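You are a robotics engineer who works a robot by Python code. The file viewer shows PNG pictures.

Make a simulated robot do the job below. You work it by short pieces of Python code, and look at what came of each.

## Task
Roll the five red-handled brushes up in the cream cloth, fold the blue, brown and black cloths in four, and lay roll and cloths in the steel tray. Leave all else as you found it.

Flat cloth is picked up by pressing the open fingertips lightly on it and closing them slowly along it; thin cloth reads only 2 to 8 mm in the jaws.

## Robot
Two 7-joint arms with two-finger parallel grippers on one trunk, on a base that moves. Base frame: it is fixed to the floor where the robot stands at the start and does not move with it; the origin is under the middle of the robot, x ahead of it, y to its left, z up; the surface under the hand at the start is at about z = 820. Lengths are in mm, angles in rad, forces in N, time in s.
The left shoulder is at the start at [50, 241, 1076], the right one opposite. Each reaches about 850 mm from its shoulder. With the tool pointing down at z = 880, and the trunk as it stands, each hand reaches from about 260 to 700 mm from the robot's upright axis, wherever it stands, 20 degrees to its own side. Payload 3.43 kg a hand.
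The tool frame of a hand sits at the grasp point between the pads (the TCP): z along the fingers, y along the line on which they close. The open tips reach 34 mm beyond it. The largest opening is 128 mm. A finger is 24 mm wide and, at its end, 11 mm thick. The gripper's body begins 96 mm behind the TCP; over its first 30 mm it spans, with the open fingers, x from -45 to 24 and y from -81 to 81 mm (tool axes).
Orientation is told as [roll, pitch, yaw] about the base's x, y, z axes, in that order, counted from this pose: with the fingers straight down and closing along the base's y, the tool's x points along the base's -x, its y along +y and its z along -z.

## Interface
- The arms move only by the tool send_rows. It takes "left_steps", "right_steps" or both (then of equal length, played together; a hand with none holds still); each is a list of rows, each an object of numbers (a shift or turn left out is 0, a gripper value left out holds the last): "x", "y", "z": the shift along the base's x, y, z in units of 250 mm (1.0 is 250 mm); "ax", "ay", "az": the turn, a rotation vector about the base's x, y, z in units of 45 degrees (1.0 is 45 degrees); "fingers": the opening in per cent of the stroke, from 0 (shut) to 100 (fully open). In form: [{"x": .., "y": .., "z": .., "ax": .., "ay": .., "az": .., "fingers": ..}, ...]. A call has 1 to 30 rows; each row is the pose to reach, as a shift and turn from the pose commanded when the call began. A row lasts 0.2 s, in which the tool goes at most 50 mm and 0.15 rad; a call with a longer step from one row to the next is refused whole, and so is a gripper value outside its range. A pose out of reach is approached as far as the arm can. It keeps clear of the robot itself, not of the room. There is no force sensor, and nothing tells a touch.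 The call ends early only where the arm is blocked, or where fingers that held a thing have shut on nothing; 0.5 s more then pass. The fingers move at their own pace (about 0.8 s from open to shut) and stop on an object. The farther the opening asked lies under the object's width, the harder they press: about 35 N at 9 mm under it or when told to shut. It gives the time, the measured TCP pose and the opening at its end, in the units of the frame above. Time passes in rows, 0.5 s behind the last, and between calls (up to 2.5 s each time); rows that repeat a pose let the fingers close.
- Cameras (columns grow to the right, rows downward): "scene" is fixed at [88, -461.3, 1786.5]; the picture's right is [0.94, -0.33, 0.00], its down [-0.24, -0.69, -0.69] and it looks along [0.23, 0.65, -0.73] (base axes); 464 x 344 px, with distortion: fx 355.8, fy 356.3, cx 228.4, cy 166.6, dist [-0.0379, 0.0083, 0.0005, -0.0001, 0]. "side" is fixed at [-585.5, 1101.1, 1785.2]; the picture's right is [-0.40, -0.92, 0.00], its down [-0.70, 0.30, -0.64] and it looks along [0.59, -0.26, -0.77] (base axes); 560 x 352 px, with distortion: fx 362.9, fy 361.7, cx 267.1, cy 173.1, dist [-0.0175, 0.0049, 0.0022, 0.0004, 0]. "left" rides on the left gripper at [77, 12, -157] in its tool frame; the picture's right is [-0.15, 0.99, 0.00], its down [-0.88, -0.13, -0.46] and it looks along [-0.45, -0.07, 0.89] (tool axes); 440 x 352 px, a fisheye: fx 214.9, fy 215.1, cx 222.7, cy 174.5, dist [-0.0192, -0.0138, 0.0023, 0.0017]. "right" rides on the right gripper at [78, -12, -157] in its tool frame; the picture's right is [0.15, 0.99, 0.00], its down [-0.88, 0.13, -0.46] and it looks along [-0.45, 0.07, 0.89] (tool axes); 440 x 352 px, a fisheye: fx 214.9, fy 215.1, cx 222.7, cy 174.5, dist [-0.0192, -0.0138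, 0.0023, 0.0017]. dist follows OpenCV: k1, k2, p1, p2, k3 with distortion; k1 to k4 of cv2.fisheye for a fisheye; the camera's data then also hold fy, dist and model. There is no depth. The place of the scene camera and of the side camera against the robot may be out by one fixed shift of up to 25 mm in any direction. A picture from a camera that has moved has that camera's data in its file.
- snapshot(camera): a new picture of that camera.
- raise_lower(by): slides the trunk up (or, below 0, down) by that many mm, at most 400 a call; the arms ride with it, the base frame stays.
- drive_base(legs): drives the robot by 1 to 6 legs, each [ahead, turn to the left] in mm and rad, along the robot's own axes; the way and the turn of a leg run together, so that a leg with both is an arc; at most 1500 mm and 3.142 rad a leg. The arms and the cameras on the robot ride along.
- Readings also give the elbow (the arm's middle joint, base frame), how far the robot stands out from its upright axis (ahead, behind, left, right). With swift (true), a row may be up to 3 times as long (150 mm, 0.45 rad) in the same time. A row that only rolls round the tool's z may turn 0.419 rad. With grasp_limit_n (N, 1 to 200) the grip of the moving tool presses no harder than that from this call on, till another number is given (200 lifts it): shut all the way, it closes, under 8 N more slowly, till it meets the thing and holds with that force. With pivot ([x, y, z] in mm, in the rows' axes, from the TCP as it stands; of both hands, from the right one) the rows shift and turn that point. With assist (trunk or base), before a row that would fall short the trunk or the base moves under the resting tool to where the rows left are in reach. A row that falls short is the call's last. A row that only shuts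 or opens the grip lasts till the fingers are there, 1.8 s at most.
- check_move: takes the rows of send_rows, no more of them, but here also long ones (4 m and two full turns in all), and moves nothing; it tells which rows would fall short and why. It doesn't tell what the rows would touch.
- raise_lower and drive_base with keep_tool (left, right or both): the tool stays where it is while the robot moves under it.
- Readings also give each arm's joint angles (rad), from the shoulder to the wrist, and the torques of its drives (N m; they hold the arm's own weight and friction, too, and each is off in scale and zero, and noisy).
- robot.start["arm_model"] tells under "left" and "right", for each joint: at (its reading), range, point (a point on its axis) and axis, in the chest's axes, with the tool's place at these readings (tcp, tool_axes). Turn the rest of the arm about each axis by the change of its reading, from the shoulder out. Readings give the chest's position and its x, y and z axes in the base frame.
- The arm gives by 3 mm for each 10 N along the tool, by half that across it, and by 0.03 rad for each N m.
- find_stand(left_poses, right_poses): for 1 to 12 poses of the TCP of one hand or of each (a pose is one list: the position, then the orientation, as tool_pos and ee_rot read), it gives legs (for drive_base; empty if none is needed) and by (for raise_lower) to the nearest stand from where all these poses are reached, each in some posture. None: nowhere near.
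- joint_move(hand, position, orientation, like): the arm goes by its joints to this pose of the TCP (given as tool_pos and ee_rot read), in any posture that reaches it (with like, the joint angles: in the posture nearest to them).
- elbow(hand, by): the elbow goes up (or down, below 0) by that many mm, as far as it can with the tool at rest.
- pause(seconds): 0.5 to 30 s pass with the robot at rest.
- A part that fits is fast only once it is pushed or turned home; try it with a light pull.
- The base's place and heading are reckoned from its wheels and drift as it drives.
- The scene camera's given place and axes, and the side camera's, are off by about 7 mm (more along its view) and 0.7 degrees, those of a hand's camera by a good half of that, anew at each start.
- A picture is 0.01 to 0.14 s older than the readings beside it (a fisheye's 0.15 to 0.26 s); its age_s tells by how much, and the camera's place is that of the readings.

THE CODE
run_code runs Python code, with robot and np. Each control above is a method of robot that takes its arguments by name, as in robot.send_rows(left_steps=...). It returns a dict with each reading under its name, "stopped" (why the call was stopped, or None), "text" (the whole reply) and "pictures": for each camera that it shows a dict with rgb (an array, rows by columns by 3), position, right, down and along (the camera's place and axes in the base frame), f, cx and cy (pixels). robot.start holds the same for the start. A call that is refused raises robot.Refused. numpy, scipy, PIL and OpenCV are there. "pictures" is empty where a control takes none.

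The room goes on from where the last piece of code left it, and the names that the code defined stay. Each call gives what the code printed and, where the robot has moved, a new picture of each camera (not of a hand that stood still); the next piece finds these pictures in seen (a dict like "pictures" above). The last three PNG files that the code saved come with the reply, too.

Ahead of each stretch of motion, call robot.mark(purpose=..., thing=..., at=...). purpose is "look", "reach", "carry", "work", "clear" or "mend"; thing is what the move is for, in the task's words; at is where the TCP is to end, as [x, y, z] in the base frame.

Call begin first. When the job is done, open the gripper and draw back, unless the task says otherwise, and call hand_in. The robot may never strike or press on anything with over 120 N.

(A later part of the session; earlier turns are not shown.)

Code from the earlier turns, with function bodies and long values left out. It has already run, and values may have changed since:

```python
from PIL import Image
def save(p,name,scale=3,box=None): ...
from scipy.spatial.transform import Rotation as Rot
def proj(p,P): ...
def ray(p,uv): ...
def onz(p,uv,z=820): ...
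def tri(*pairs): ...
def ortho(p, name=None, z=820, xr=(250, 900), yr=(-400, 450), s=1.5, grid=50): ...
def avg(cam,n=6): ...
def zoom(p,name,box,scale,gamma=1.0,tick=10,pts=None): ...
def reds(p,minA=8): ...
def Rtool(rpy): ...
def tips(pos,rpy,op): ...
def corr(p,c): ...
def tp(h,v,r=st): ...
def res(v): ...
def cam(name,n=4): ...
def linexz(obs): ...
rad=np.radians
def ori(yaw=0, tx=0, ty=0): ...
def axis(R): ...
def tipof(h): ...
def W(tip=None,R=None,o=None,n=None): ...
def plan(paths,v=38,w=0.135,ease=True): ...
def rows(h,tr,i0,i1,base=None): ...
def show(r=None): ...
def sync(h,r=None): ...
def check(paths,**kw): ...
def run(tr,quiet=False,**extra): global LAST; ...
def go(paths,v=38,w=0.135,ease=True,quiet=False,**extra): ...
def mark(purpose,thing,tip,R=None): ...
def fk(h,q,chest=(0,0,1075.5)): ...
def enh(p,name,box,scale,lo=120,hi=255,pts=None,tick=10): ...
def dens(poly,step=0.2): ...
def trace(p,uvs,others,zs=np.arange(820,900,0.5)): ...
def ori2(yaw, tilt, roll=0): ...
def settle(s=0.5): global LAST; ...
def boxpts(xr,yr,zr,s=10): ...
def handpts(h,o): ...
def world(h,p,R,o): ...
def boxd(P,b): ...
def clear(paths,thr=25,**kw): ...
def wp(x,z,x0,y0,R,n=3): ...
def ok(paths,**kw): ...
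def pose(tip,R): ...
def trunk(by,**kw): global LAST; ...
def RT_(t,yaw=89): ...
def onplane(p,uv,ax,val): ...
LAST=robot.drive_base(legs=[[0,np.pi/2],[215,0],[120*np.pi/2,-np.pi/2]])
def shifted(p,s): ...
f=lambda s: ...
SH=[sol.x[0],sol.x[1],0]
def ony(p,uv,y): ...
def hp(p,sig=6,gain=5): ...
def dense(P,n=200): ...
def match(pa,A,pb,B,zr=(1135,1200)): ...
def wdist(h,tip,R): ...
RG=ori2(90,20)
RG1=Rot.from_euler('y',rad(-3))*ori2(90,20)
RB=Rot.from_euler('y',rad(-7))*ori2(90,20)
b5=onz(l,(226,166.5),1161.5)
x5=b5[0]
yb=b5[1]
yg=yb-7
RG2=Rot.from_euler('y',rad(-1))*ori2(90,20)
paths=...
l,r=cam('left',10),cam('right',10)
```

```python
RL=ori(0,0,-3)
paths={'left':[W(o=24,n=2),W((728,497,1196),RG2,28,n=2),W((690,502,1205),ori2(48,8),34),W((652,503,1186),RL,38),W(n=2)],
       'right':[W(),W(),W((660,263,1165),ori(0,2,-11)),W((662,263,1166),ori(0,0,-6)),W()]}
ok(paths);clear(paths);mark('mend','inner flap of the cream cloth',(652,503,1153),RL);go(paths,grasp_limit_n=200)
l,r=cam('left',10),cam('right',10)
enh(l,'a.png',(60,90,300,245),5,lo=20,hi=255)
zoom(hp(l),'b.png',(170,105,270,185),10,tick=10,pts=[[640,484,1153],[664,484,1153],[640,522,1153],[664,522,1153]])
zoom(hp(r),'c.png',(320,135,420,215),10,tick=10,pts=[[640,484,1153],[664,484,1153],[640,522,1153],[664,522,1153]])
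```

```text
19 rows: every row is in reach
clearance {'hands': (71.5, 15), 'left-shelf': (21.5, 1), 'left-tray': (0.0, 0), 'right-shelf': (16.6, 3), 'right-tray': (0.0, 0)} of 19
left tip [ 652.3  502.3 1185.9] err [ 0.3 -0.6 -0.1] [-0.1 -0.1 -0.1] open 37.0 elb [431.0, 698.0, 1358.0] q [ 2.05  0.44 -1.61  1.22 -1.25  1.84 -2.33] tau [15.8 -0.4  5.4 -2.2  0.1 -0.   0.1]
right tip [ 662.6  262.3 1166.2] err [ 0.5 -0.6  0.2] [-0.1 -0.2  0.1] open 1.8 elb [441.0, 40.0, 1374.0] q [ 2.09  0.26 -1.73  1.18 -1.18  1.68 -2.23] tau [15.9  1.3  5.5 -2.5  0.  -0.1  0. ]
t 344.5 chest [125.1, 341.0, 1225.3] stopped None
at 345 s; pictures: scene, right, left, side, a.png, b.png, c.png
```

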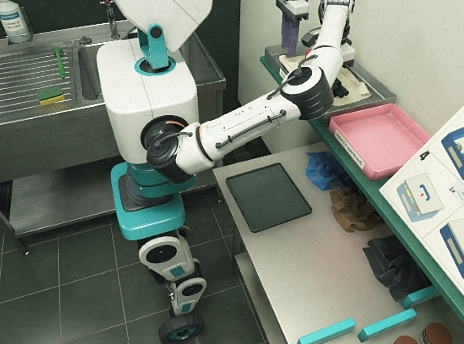

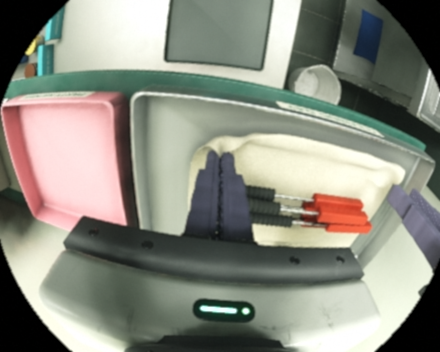

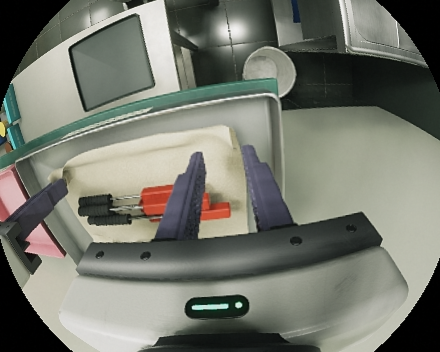

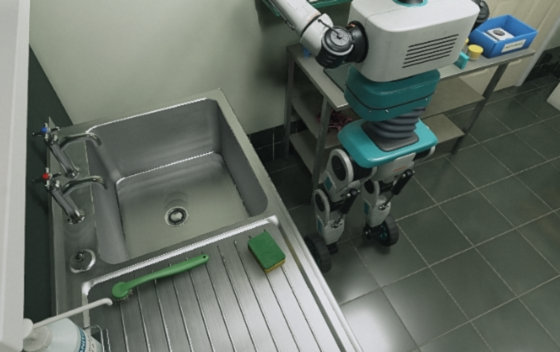

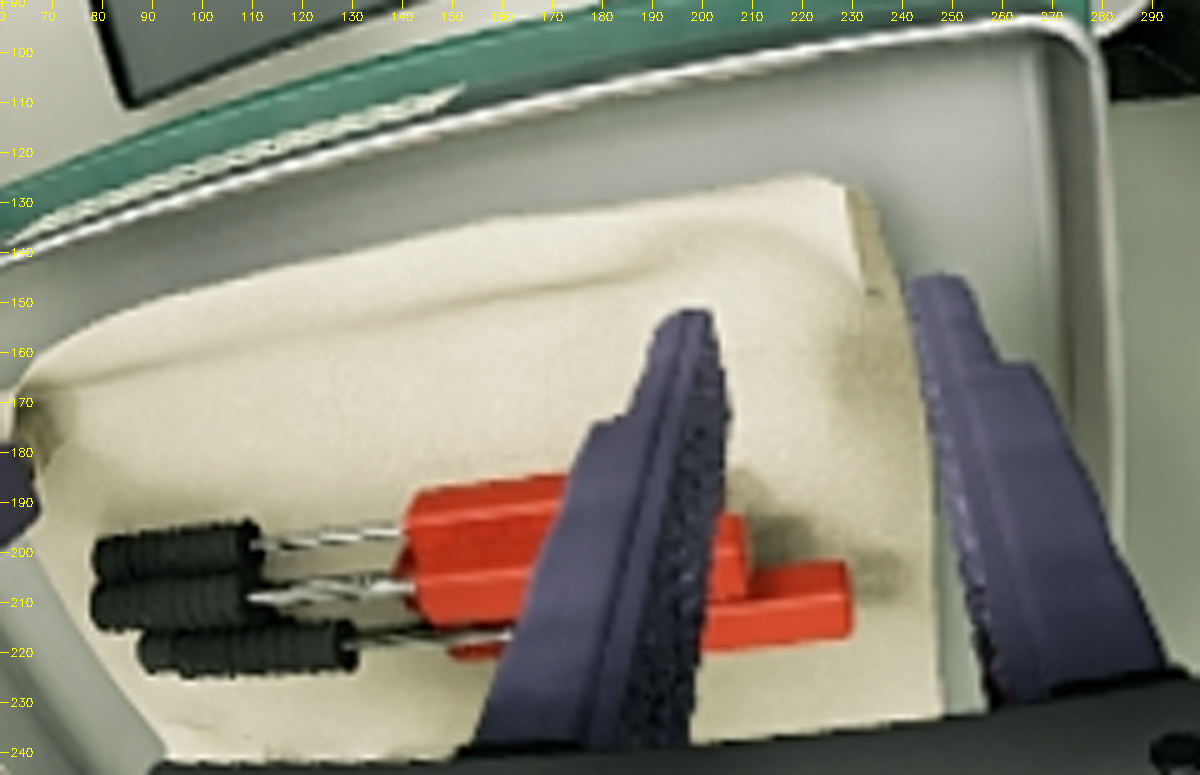

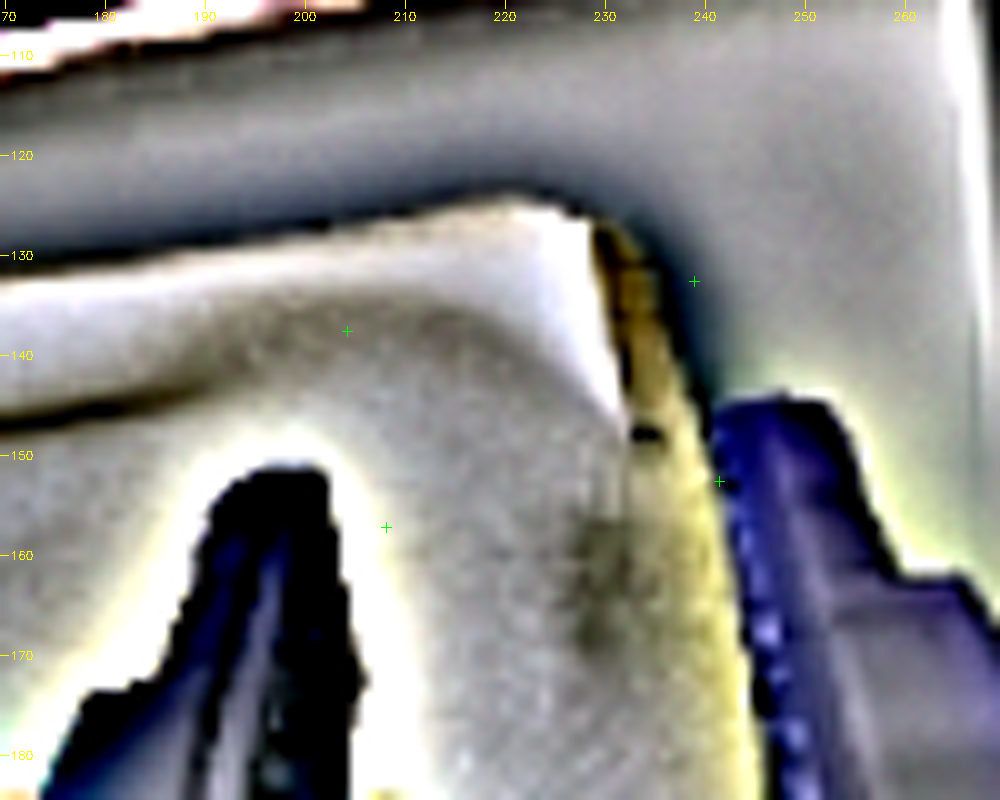

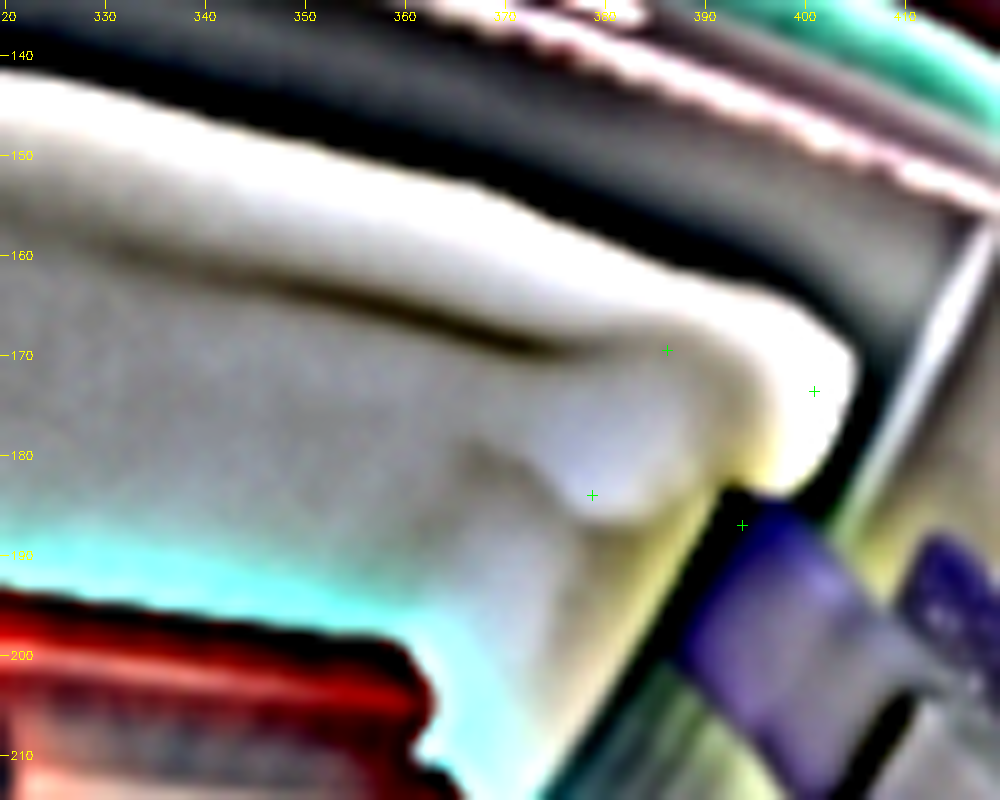

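```python
print(tri((l,(232,148)),(r,(398,184))),tri((l,(229,127)),(r,(405,171))))
paths={'left':[W((653,503,1152),RL,38,n=4),W((653,502,1152),o=0,n=6),W(n=1)]}
mark('mend','inner flap of the cream cloth',(653,502,1152),RL);go(paths)
if 0.8<LAST['left_opening']<2.9 or 6<LAST['left_opening']<9.5:
    P=[((666,1177),-5),((692,1193),-8),((720,1195),-11),((746,1188),-15)]
    paths={'left':[W((x-(3 if i==0 else 0),503,z),ori(0,0,t),n=2) for i,((x,z),t) in enumerate(P)]+[W(n=2)],
           'right':[W((x+(4 if i==0 else 0),262,z),ori(0,0,t-1),n=2) for i,((x,z),t) in enumerate(P)]+[W(n=2)]}
    mark('mend','inner flap of the cream cloth',(746,503,1188),ori(0,0,-15));go(paths)
l,r=cam('left',10),cam('right',10)
enh(l,'a.png',(40,60,300,230),4.6,lo=20,hi=255)
enh(r,'b.png',(160,60,430,230),4.5,lo=20,hi=255)
a=ortho(l,None,z=1160,xr=(640,860),yr=(200,560),s=1.8);b=ortho(r,None,z=1160,xr=(640,860),yr=(200,560),s=1.8)
Image.fromarray(np.hstack([a,b])).save('c.png')
```

```text
(array([ 651.8,  512.2, 1164.5]), [0.1, 0.1]) (array([ 629.2,  512.3, 1164.5]), [0.7, 0.7])
left tip [ 653.3  501.4 1152.5] err [ 0.3 -0.5  0.5] [-0.1 -0.1  0.1] open 1.9 elb [434.0, 707.0, 1343.0] q [ 2.    0.48 -1.62  1.29 -1.28  1.78 -2.3 ] tau [15.  -0.2  5.1 -1.7  0.1  0.   0. ]
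right tip [ 662.4  262.4 1166.5] err [ 0.3 -0.5  0.5] [-0.1 -0.3  0.1] open 1.8 elb [441.0, 40.0, 1374.0] q [ 2.09  0.26 -1.73  1.18 -1.18  1.68 -2.23] tau [15.4  1.   5.4 -2.7 -0.   0.   0. ]
t 348.4 chest [124.9, 341.2, 1225.3] stopped None
left tip [ 746.2  502.8 1187.9] err [ 0.1 -0.2 -0.1] [ 0.  -0.2  0.1] open 1.8 elb [443.0, 669.0, 1355.0] q [ 2.02  0.35 -1.64  1.   -1.42  1.66 -2.48] tau [17.4  0.2  5.2 -1.7 -0.1 -0.2  0.1]
right tip [ 746.3  261.9 1188.1] err [ 0.3 -0.2  0.1] [ 0.1 -0.1  0. ] open 1.8 elb [449.0, 74.0, 1371.0] q [ 2.07  0.15 -1.75  0.9  -1.31  1.59 -2.41] tau [17.1  1.7  4.7 -2.4 -0.1 -0.1  0. ]
t 350.5 chest [124.9, 341.4, 1225.4] stopped None
at 351 s; pictures: scene, right, left, side, a.png, b.png, c.png
```

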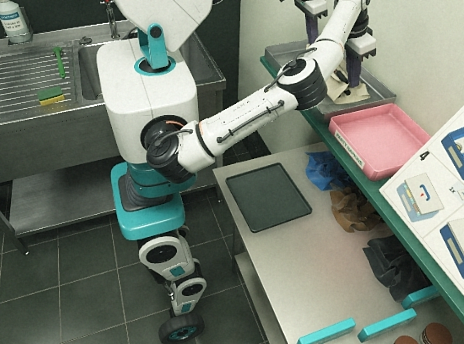

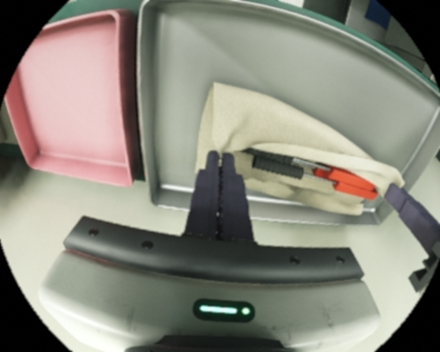

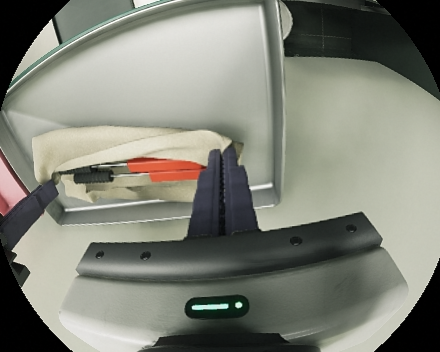

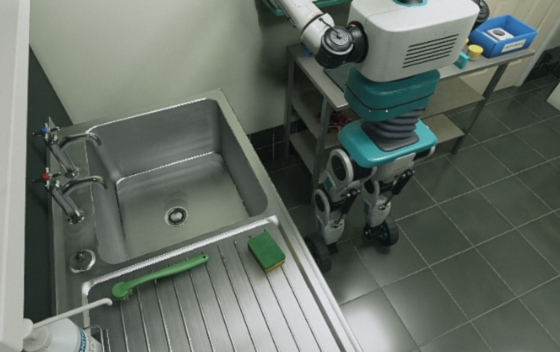

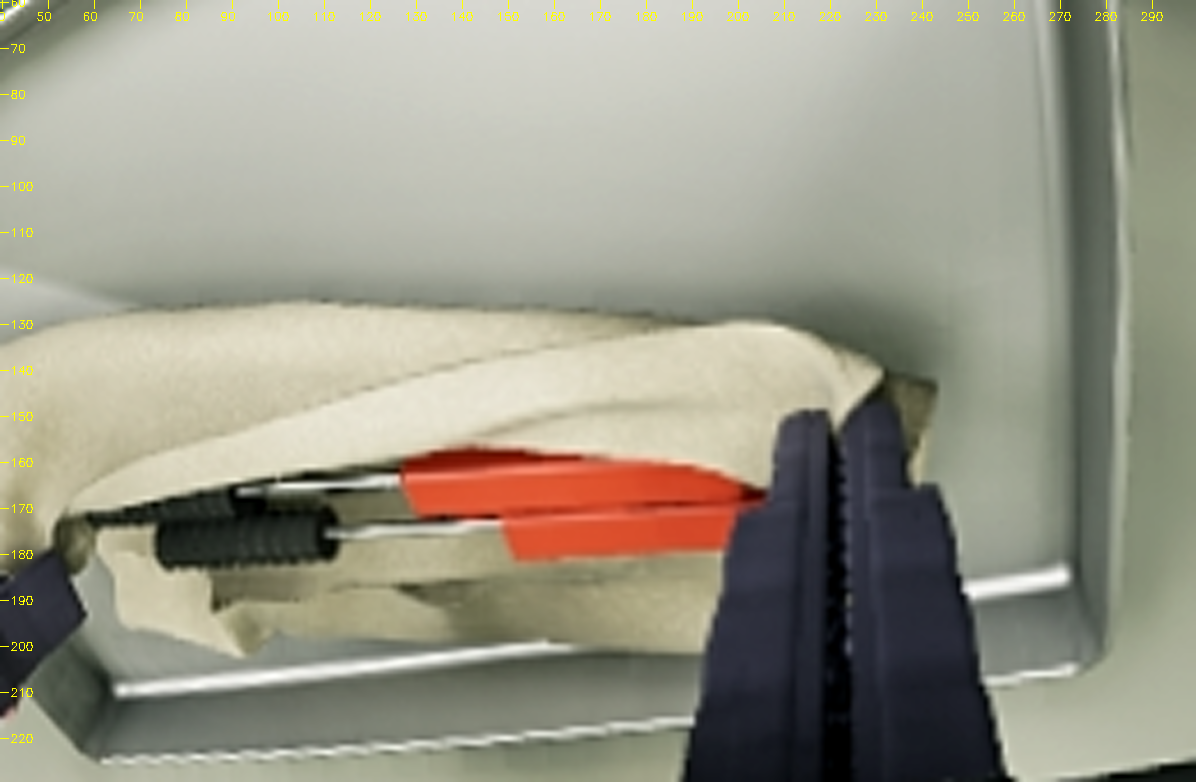

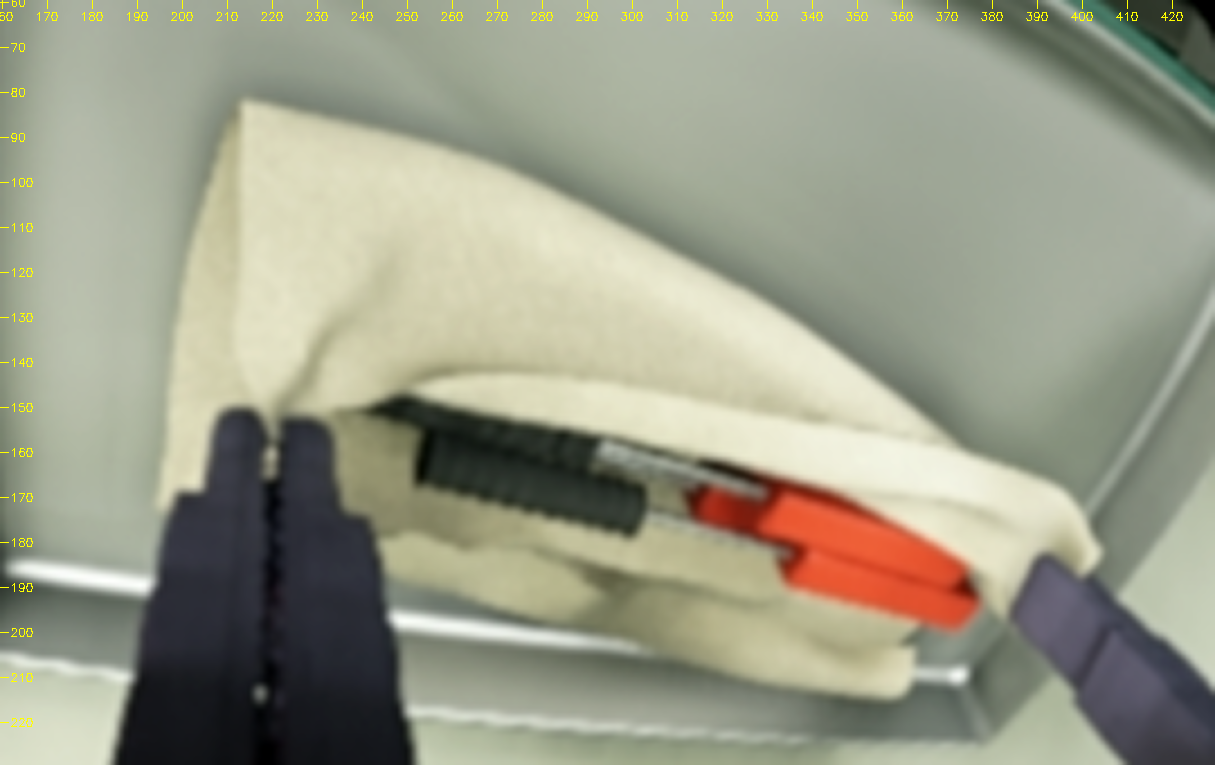

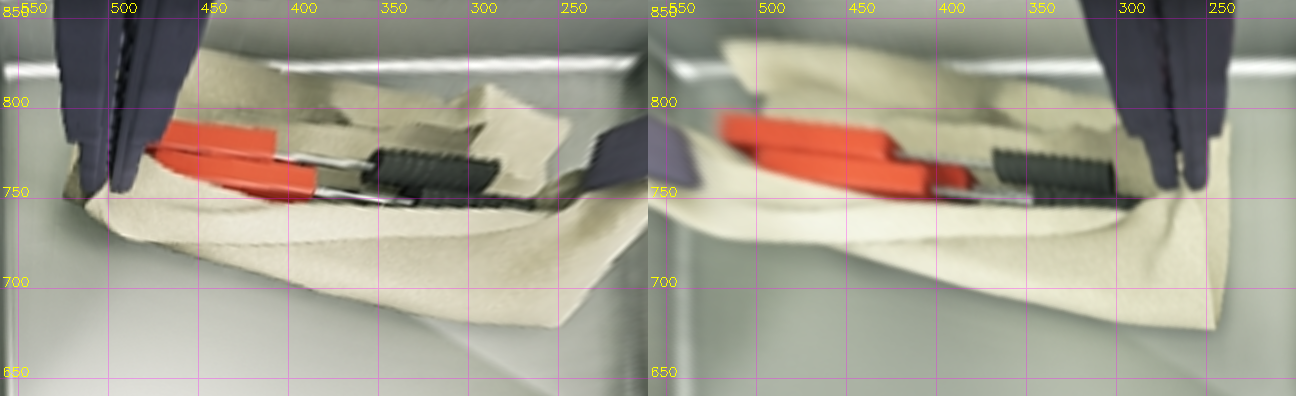

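```python
print('5 joint',tri((l,(149,174)),(r,(335,182))),'4 joint',tri((l,(127,165)),(r,(330,169))))
print('5 base',tri((l,(111,176)),(r,(302.5,173.5))),'4 base',tri((l,(91,166.5)),(r,(292,160))),'5 tip',tri((l,(74,178)),(r,(252.5,161))))
print('3 end',onz(r,(313,172),1154).round(0),'5 butt',onz(r,(376,194),1173).round(0))
print('near fold R',onz(r,(213.5,82),1152).round(0))
s=shifted(cam('scene',12),SH);zoom(s,'a.png',(315,50,385,112),14,gamma=0.9,tick=5)
```

```text
5 joint (array([ 766.4,  413.5, 1169.5]), [0.7, 0.7]) 4 joint (array([ 746.4,  393.2, 1171.6]), [1.0, 1.0])
5 base (array([ 760.6,  361.8, 1169.7]), [0.3, 0.3]) 4 base (array([ 741.7,  340.6, 1170.8]), [1.0, 1.0]) 5 tip (array([ 753.9,  298.6, 1169.5]), [0.1, 0.1])
3 end [ 768.  385. 1154.] 5 butt [ 772.  499. 1173.]
near fold R [ 680.  245. 1152.]
at 351 s; pictures: a.png
```

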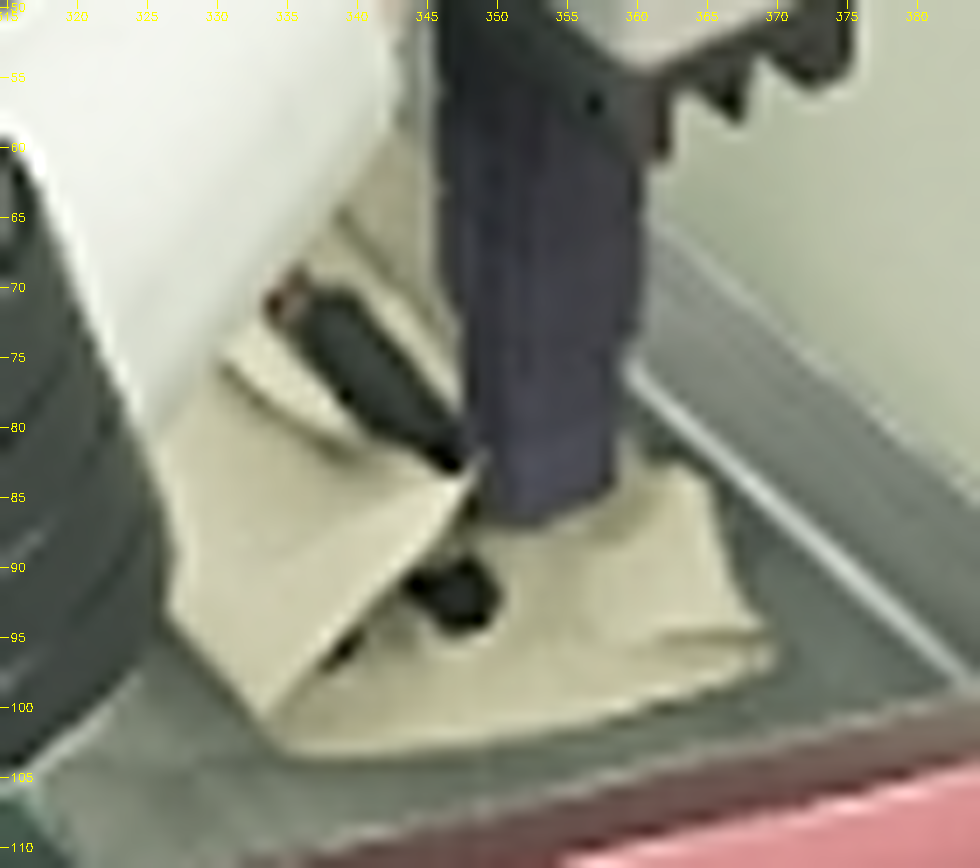

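```python
l,r=cam('left',24),cam('right',24)
enh(l,'a.png',(160,115,265,200),10,lo=60,hi=240,tick=5)
enh(r,'b.png',(335,140,425,220),11,lo=60,hi=255,tick=5)
for a,b in [((231.5,141),(404,182)),((243,143),(380,190)),((205,130),(392,166))]: print(tri((l,a),(r,b)))
print(onz(l,(243,143),1146).round(0),onz(l,(238,165),1146).round(0))
```

```text
(array([ 726.1,  513.3, 1191.2]), [0.5, 0.5])
(array([ 769.2,  525.1, 1150.6]), [10.2, 10.2])
(array([ 719.4,  489.8, 1173.3]), [0.9, 0.9])
[ 760.  526. 1146.] [ 792.  517. 1146.]
at 351 s; pictures: a.png, b.png
```

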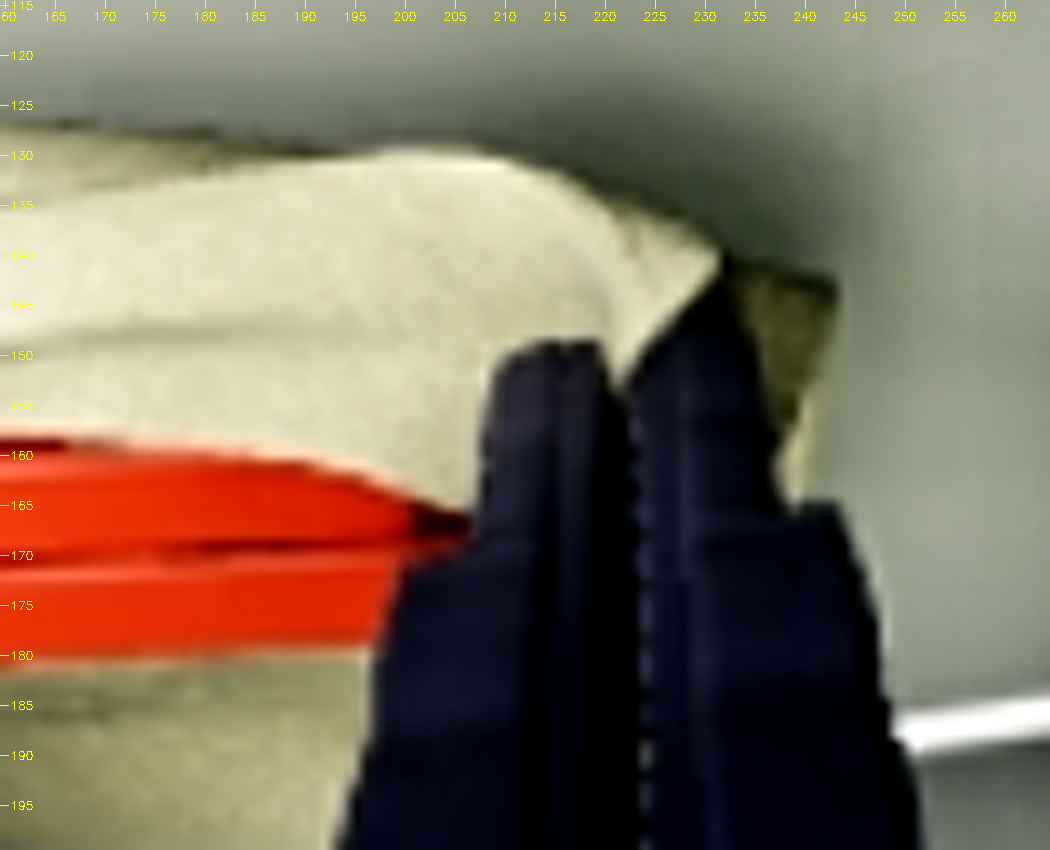

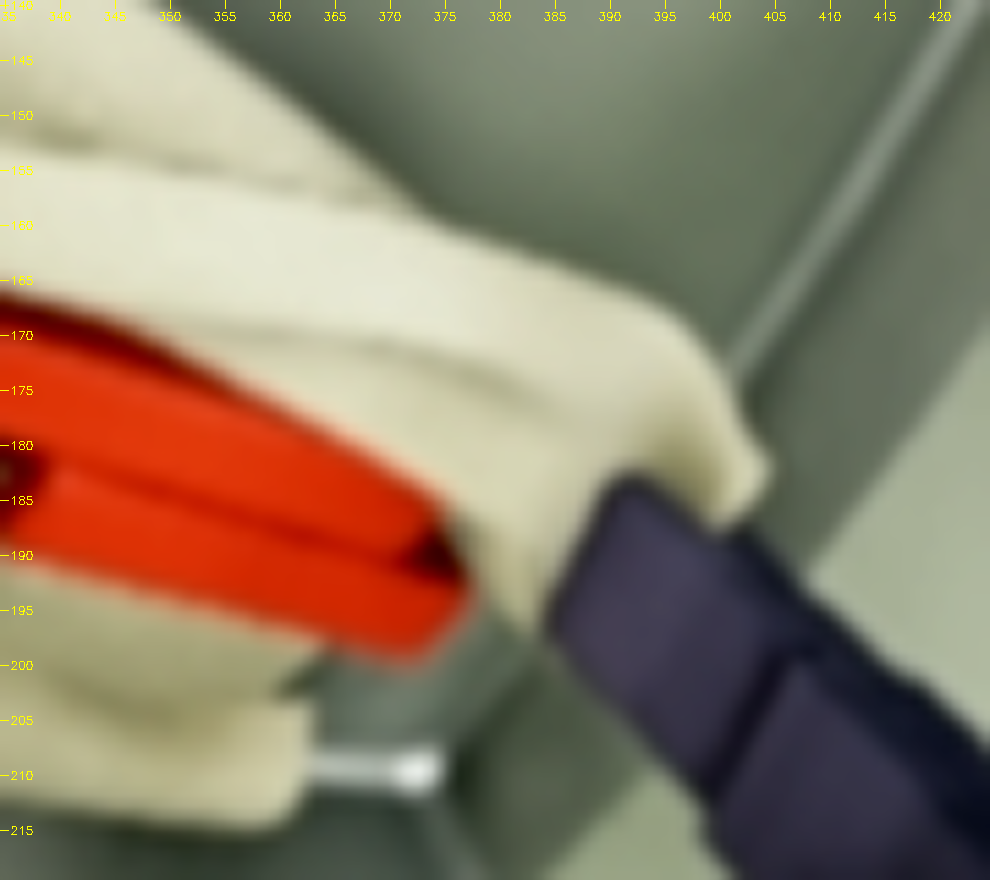

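```python
paths={'left':[W((740,503,1200),ori(0,0,-23),n=2),W((738,502,1213),ori(0,0,-32),n=2),W(n=2)],
       'right':[W((736,262,1203),ori(0,0,-24),n=2),W((728,263,1220),ori(0,0,-32),n=2),W(n=2)]}
clear(paths);mark('mend','inner flap of the cream cloth',(738,502,1213),ori(0,0,-32));go(paths)
l,r=cam('left',12),cam('right',12)
enh(l,'a.png',(40,90,300,230),4.6,lo=20,hi=255)
enh(r,'b.png',(160,70,430,230),4.5,lo=20,hi=255)
s=shifted(cam('scene',12),SH);zoom(s,'c.png',(300,40,385,112),12,gamma=0.9,tick=5)
```

```text
clearance {'hands': (71.2, 5), 'left-tray': (11.3, 0), 'right-tray': (12.3, 0)} of 6
left tip [ 738.3  501.5 1213. ] err [ 0.4 -0.4  0.1] [-0.1  0.2 -0.1] open 1.8 elb [413.0, 727.0, 1361.0] q [ 2.09  0.55 -1.64  1.46 -1.59  1.48 -2.23] tau [15.8 -1.2  5.9 -2.6 -0.5 -0.4  0. ]
right tip [ 728.3  263.1 1220.8] err [0.2 0.1 0.8] [ 0.1 -0.1 -0.1] open 1.8 elb [416.0, 18.0, 1403.0] q [ 2.22  0.33 -1.8   1.39 -1.45  1.39 -2.1 ] tau [14.6  0.7  5.6 -3.5 -0.4 -0.2 -0.1]
t 352.1 chest [124.8, 341.2, 1224.7] stopped None
at 352 s; pictures: scene, right, left, side, a.png, b.png, c.png
```

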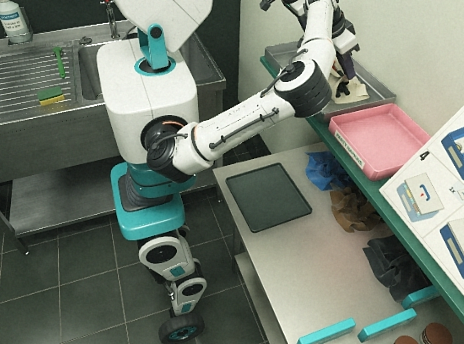

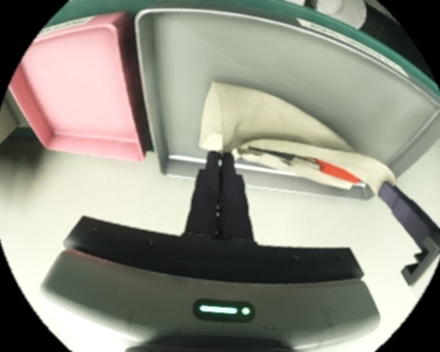

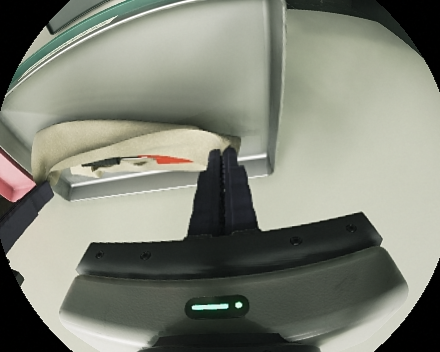

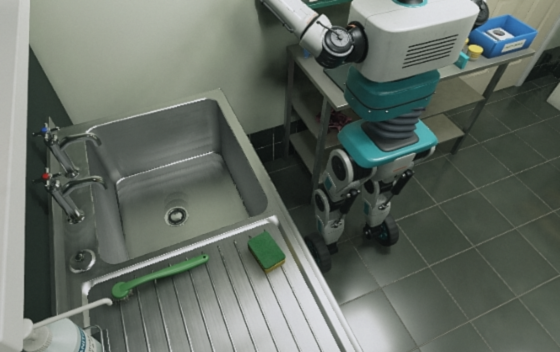

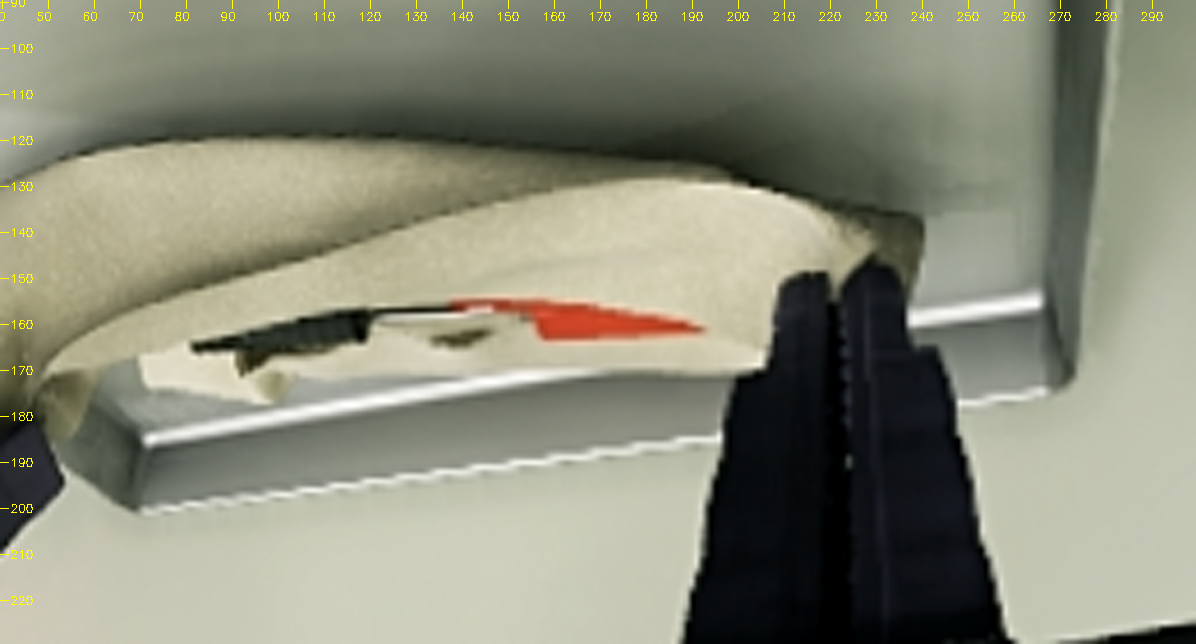

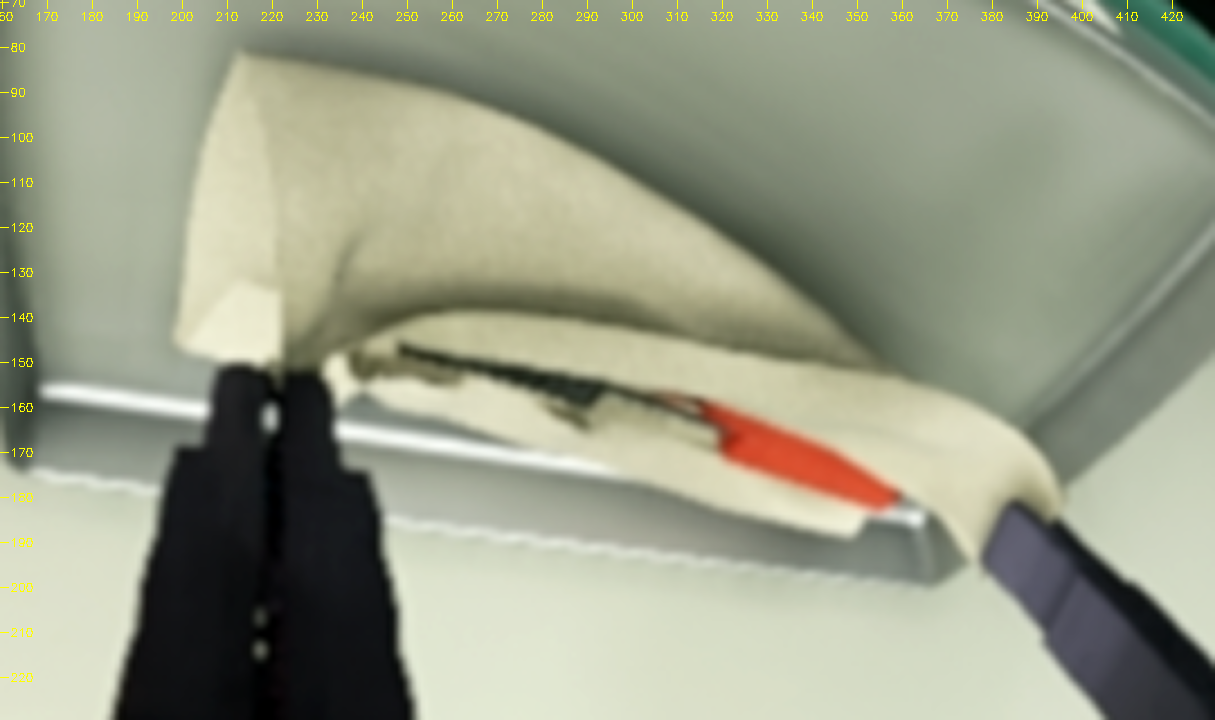

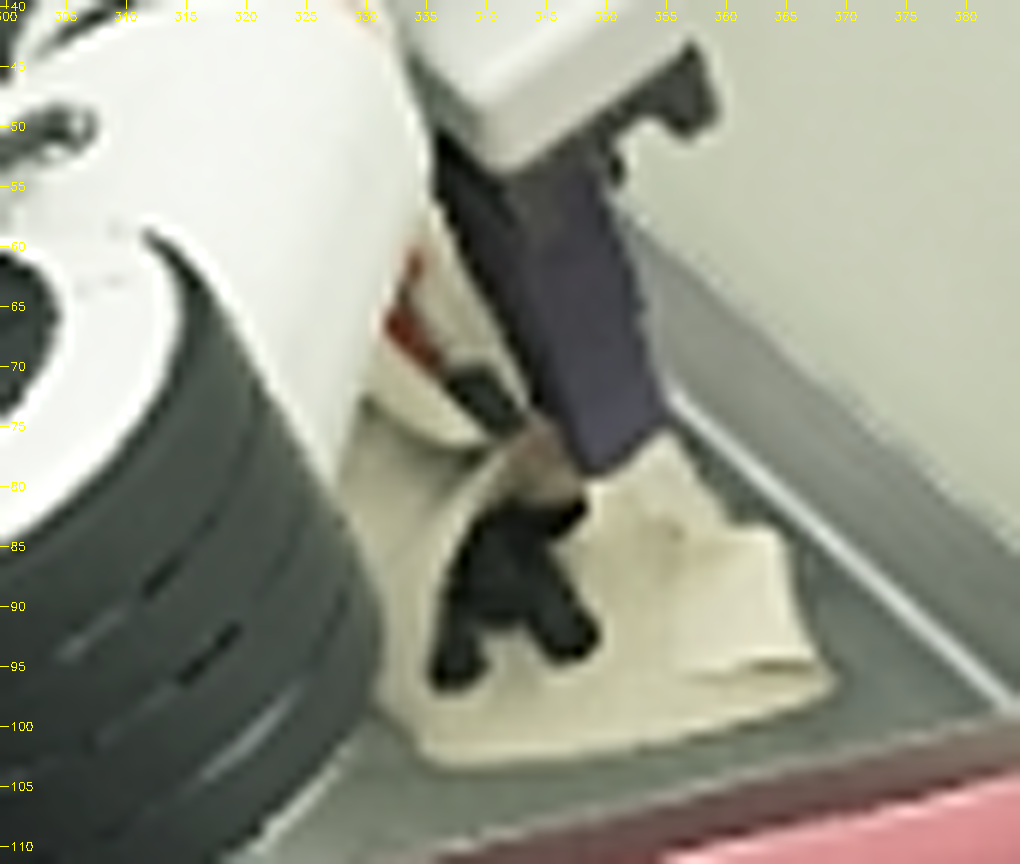

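```python
paths={'left':[W((715,502,1200),ori(0,0,-24),n=2),W((685,502,1172),ori(0,0,-14),n=3),W((660,502,1157),ori(0,0,-6),n=3),W((643,502,1154),ori(0,0,-3),n=3)],
       'right':[W((705,263,1212),ori(0,0,-25),n=2),W((678,263,1190),ori(0,1,-18),n=3),W((660,263,1170),ori(0,3,-15),n=3),W((650,263,1165),ori(0,4,-15),n=3)]}
RG=Rot.from_euler('y',rad(-4))*ori2(90,18)
paths['left']+=[W(o=30,n=3),W((648,500,1196),ori(8,0,-4),34),W((722,445,1200),RG,72),W(n=3)]
paths['right']+=[W(),W(),W(),W()]
print(wdist('left',(722,445,1200),RG));clear(paths)
mark('mend','brushes',(722,445,1200),RG);go(paths)
l,r=cam('left',10),cam('right',10)
enh(l,'a.png',(130,10,340,230),4.6,lo=20,hi=255)
enh(r,'b.png',(160,100,420,250),4.7,lo=20,hi=255)
ortho(l,'c.png',z=1155,xr=(590,860),yr=(220,560),s=2.6)
```

```text
581.0
clearance {'hands': (71.2, 0), 'left-shelf': (10.4, 13), 'left-tray': (0.0, 3), 'right-shelf': (18.2, 29), 'right-tray': (0.0, 6)} of 30
left tip [ 722.5  444.7 1199.7] err [ 0.6 -0.4 -0.3] [0.1 0.2 0.2] open 71.9 elb [450.0, 648.0, 1354.0] q [ 2.01  0.28 -1.66  0.76 -1.05  1.68 -1.02] tau [18.3  0.4  4.5 -1.8  0.3 -0.2  0. ]
right tip [ 650.6  262.9 1165.3] err [ 0.7 -0.   0.3] [-0.1  0.1  0.1] open 1.8 elb [422.0, -7.0, 1381.0] q [ 2.15  0.42 -1.74  1.49 -1.25  1.5  -2.09] tau [14.2  0.2  5.9 -3.  -0.1 -0.1  0. ]
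t 358.7 chest [125.0, 341.3, 1225.1] stopped None
at 359 s; pictures: scene, right, left, side, a.png, b.png, c.png
```

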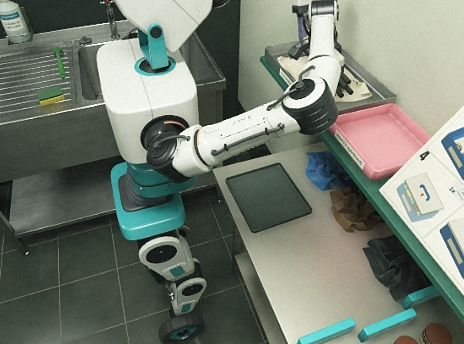

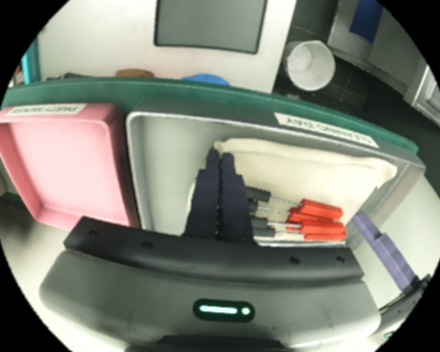

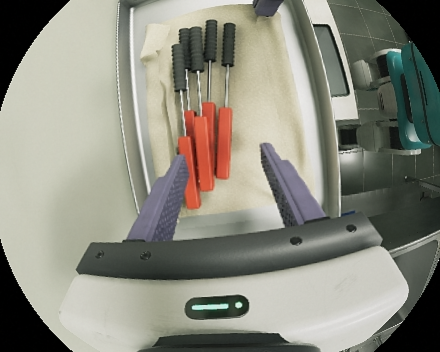

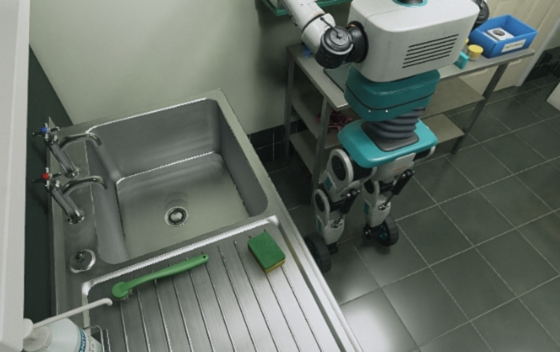

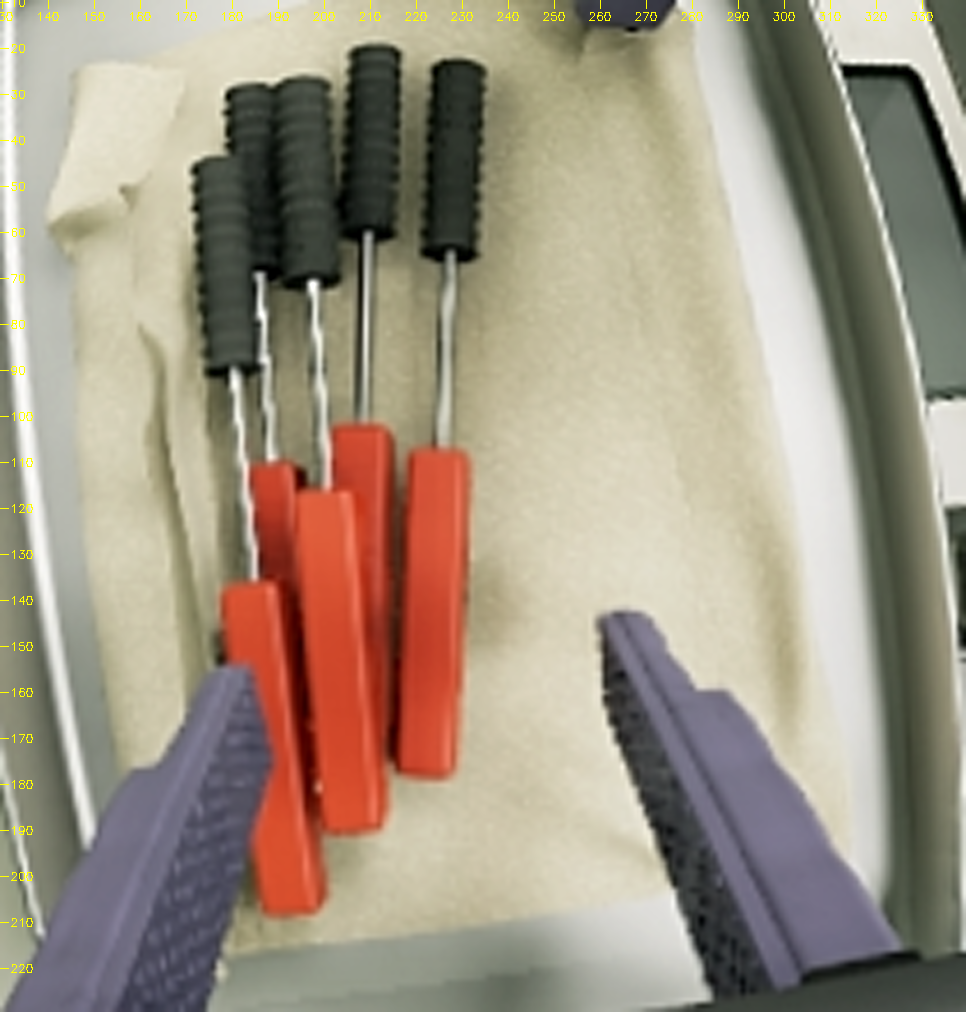

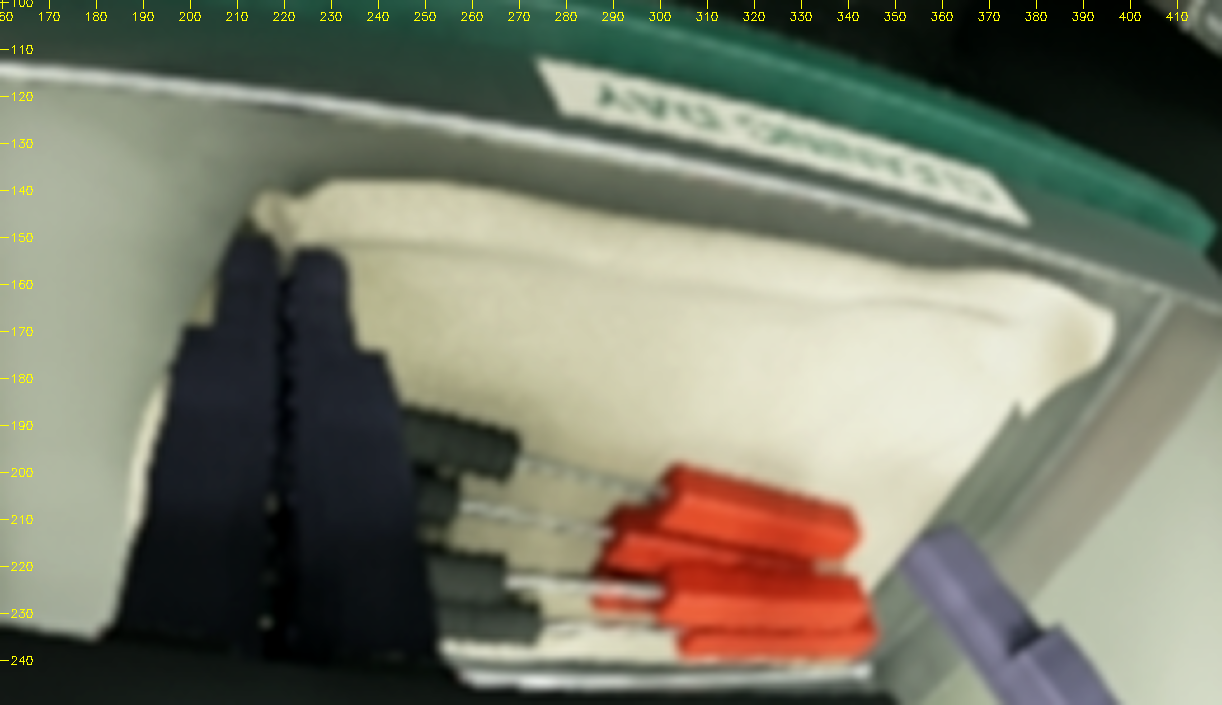

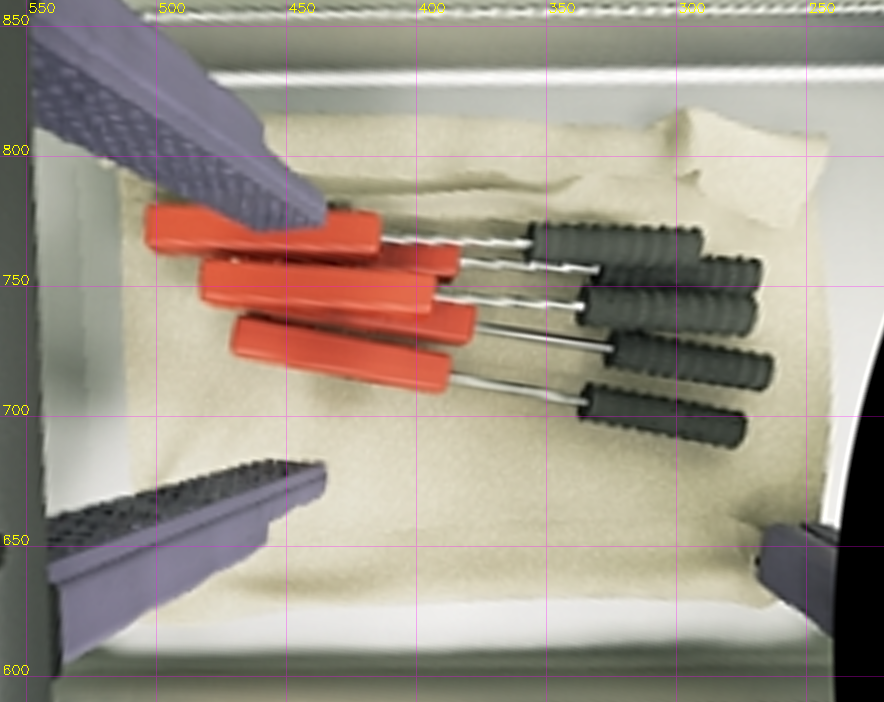

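```python
RA=Rot.from_euler('y',rad(-3))*ori2(85,20);RG=ori2(90,20)
paths={'left':[W((741,432,1190),RA,78,n=2),W((742,426,1156),RA,76,n=3),W(o=62,n=2)]}
print([wdist('left',q['tip'],RA) for q in paths['left'][:2]])
mark('mend','brushes',(742,426,1156),RA);go(paths,quiet=True)
go({'left':[W(o=0,n=1)]},grasp_limit_n=12)
if 44<LAST['left_opening']<52:
    paths={'left':[W((740,426,1158),n=1),W((716.5,427,1157.5),RG,n=6),W((715.5,427,1155.5),n=1),W(o=60,n=3),W((714,431,1197),ori2(88,17),58,n=3),W(n=2)]}
    mark('mend','brushes',(715.5,427,1155.5),RG);go(paths,grasp_limit_n=200)
l,r=cam('left',10),cam('right',10)
enh(r,'b.png',(160,100,420,250),4.7,lo=20,hi=255)
ortho(l,'c.png',z=1155,xr=(590,860),yr=(220,560),s=2.6)
```

```text
[605.0, 595.0]
left tip [ 742.7  425.8 1156.1] err [ 0.5 -0.3  0.1] [ 0.1 -0.3  0.2] open 47.4 elb [466.0, 620.0, 1327.0] q [ 1.91  0.18 -1.65  0.6  -1.06  1.66 -1.18] tau [18.7  0.1  3.9 -1.3  0.4 -0.1  0.1]
right tip [ 650.8  262.6 1165.1] err [ 0.9 -0.3  0.1] [-0.1  0.1  0.1] open 1.8 elb [422.0, -7.0, 1381.0] q [ 2.15  0.42 -1.74  1.49 -1.25  1.5  -2.09] tau [14.2  0.3  5.9 -3.  -0.1 -0.2  0. ]
t 365.9 chest [125.1, 341.3, 1225.1] stopped None
left tip [ 714.6  430.4 1196.9] err [ 0.6 -0.6 -0.1] [ 0.1 -0.1 -0.2] open 59.8 elb [456.0, 616.0, 1353.0] q [ 2.    0.17 -1.68  0.61 -1.02  1.77 -1.08] tau [18.4  0.8  3.8 -1.5  0.3 -0.2  0.1]
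right tip [ 650.7  262.7 1165.2] err [ 0.8 -0.2  0.2] [-0.1  0.1  0.1] open 1.8 elb [422.0, -7.0, 1381.0] q [ 2.15  0.42 -1.74  1.49 -1.25  1.5  -2.1 ] tau [14.2  0.8  6.  -2.9 -0.1 -0.2  0. ]
t 379.3 chest [125.0, 341.3, 1224.7] stopped None
at 379 s; pictures: scene, left, side, b.png, c.png
```

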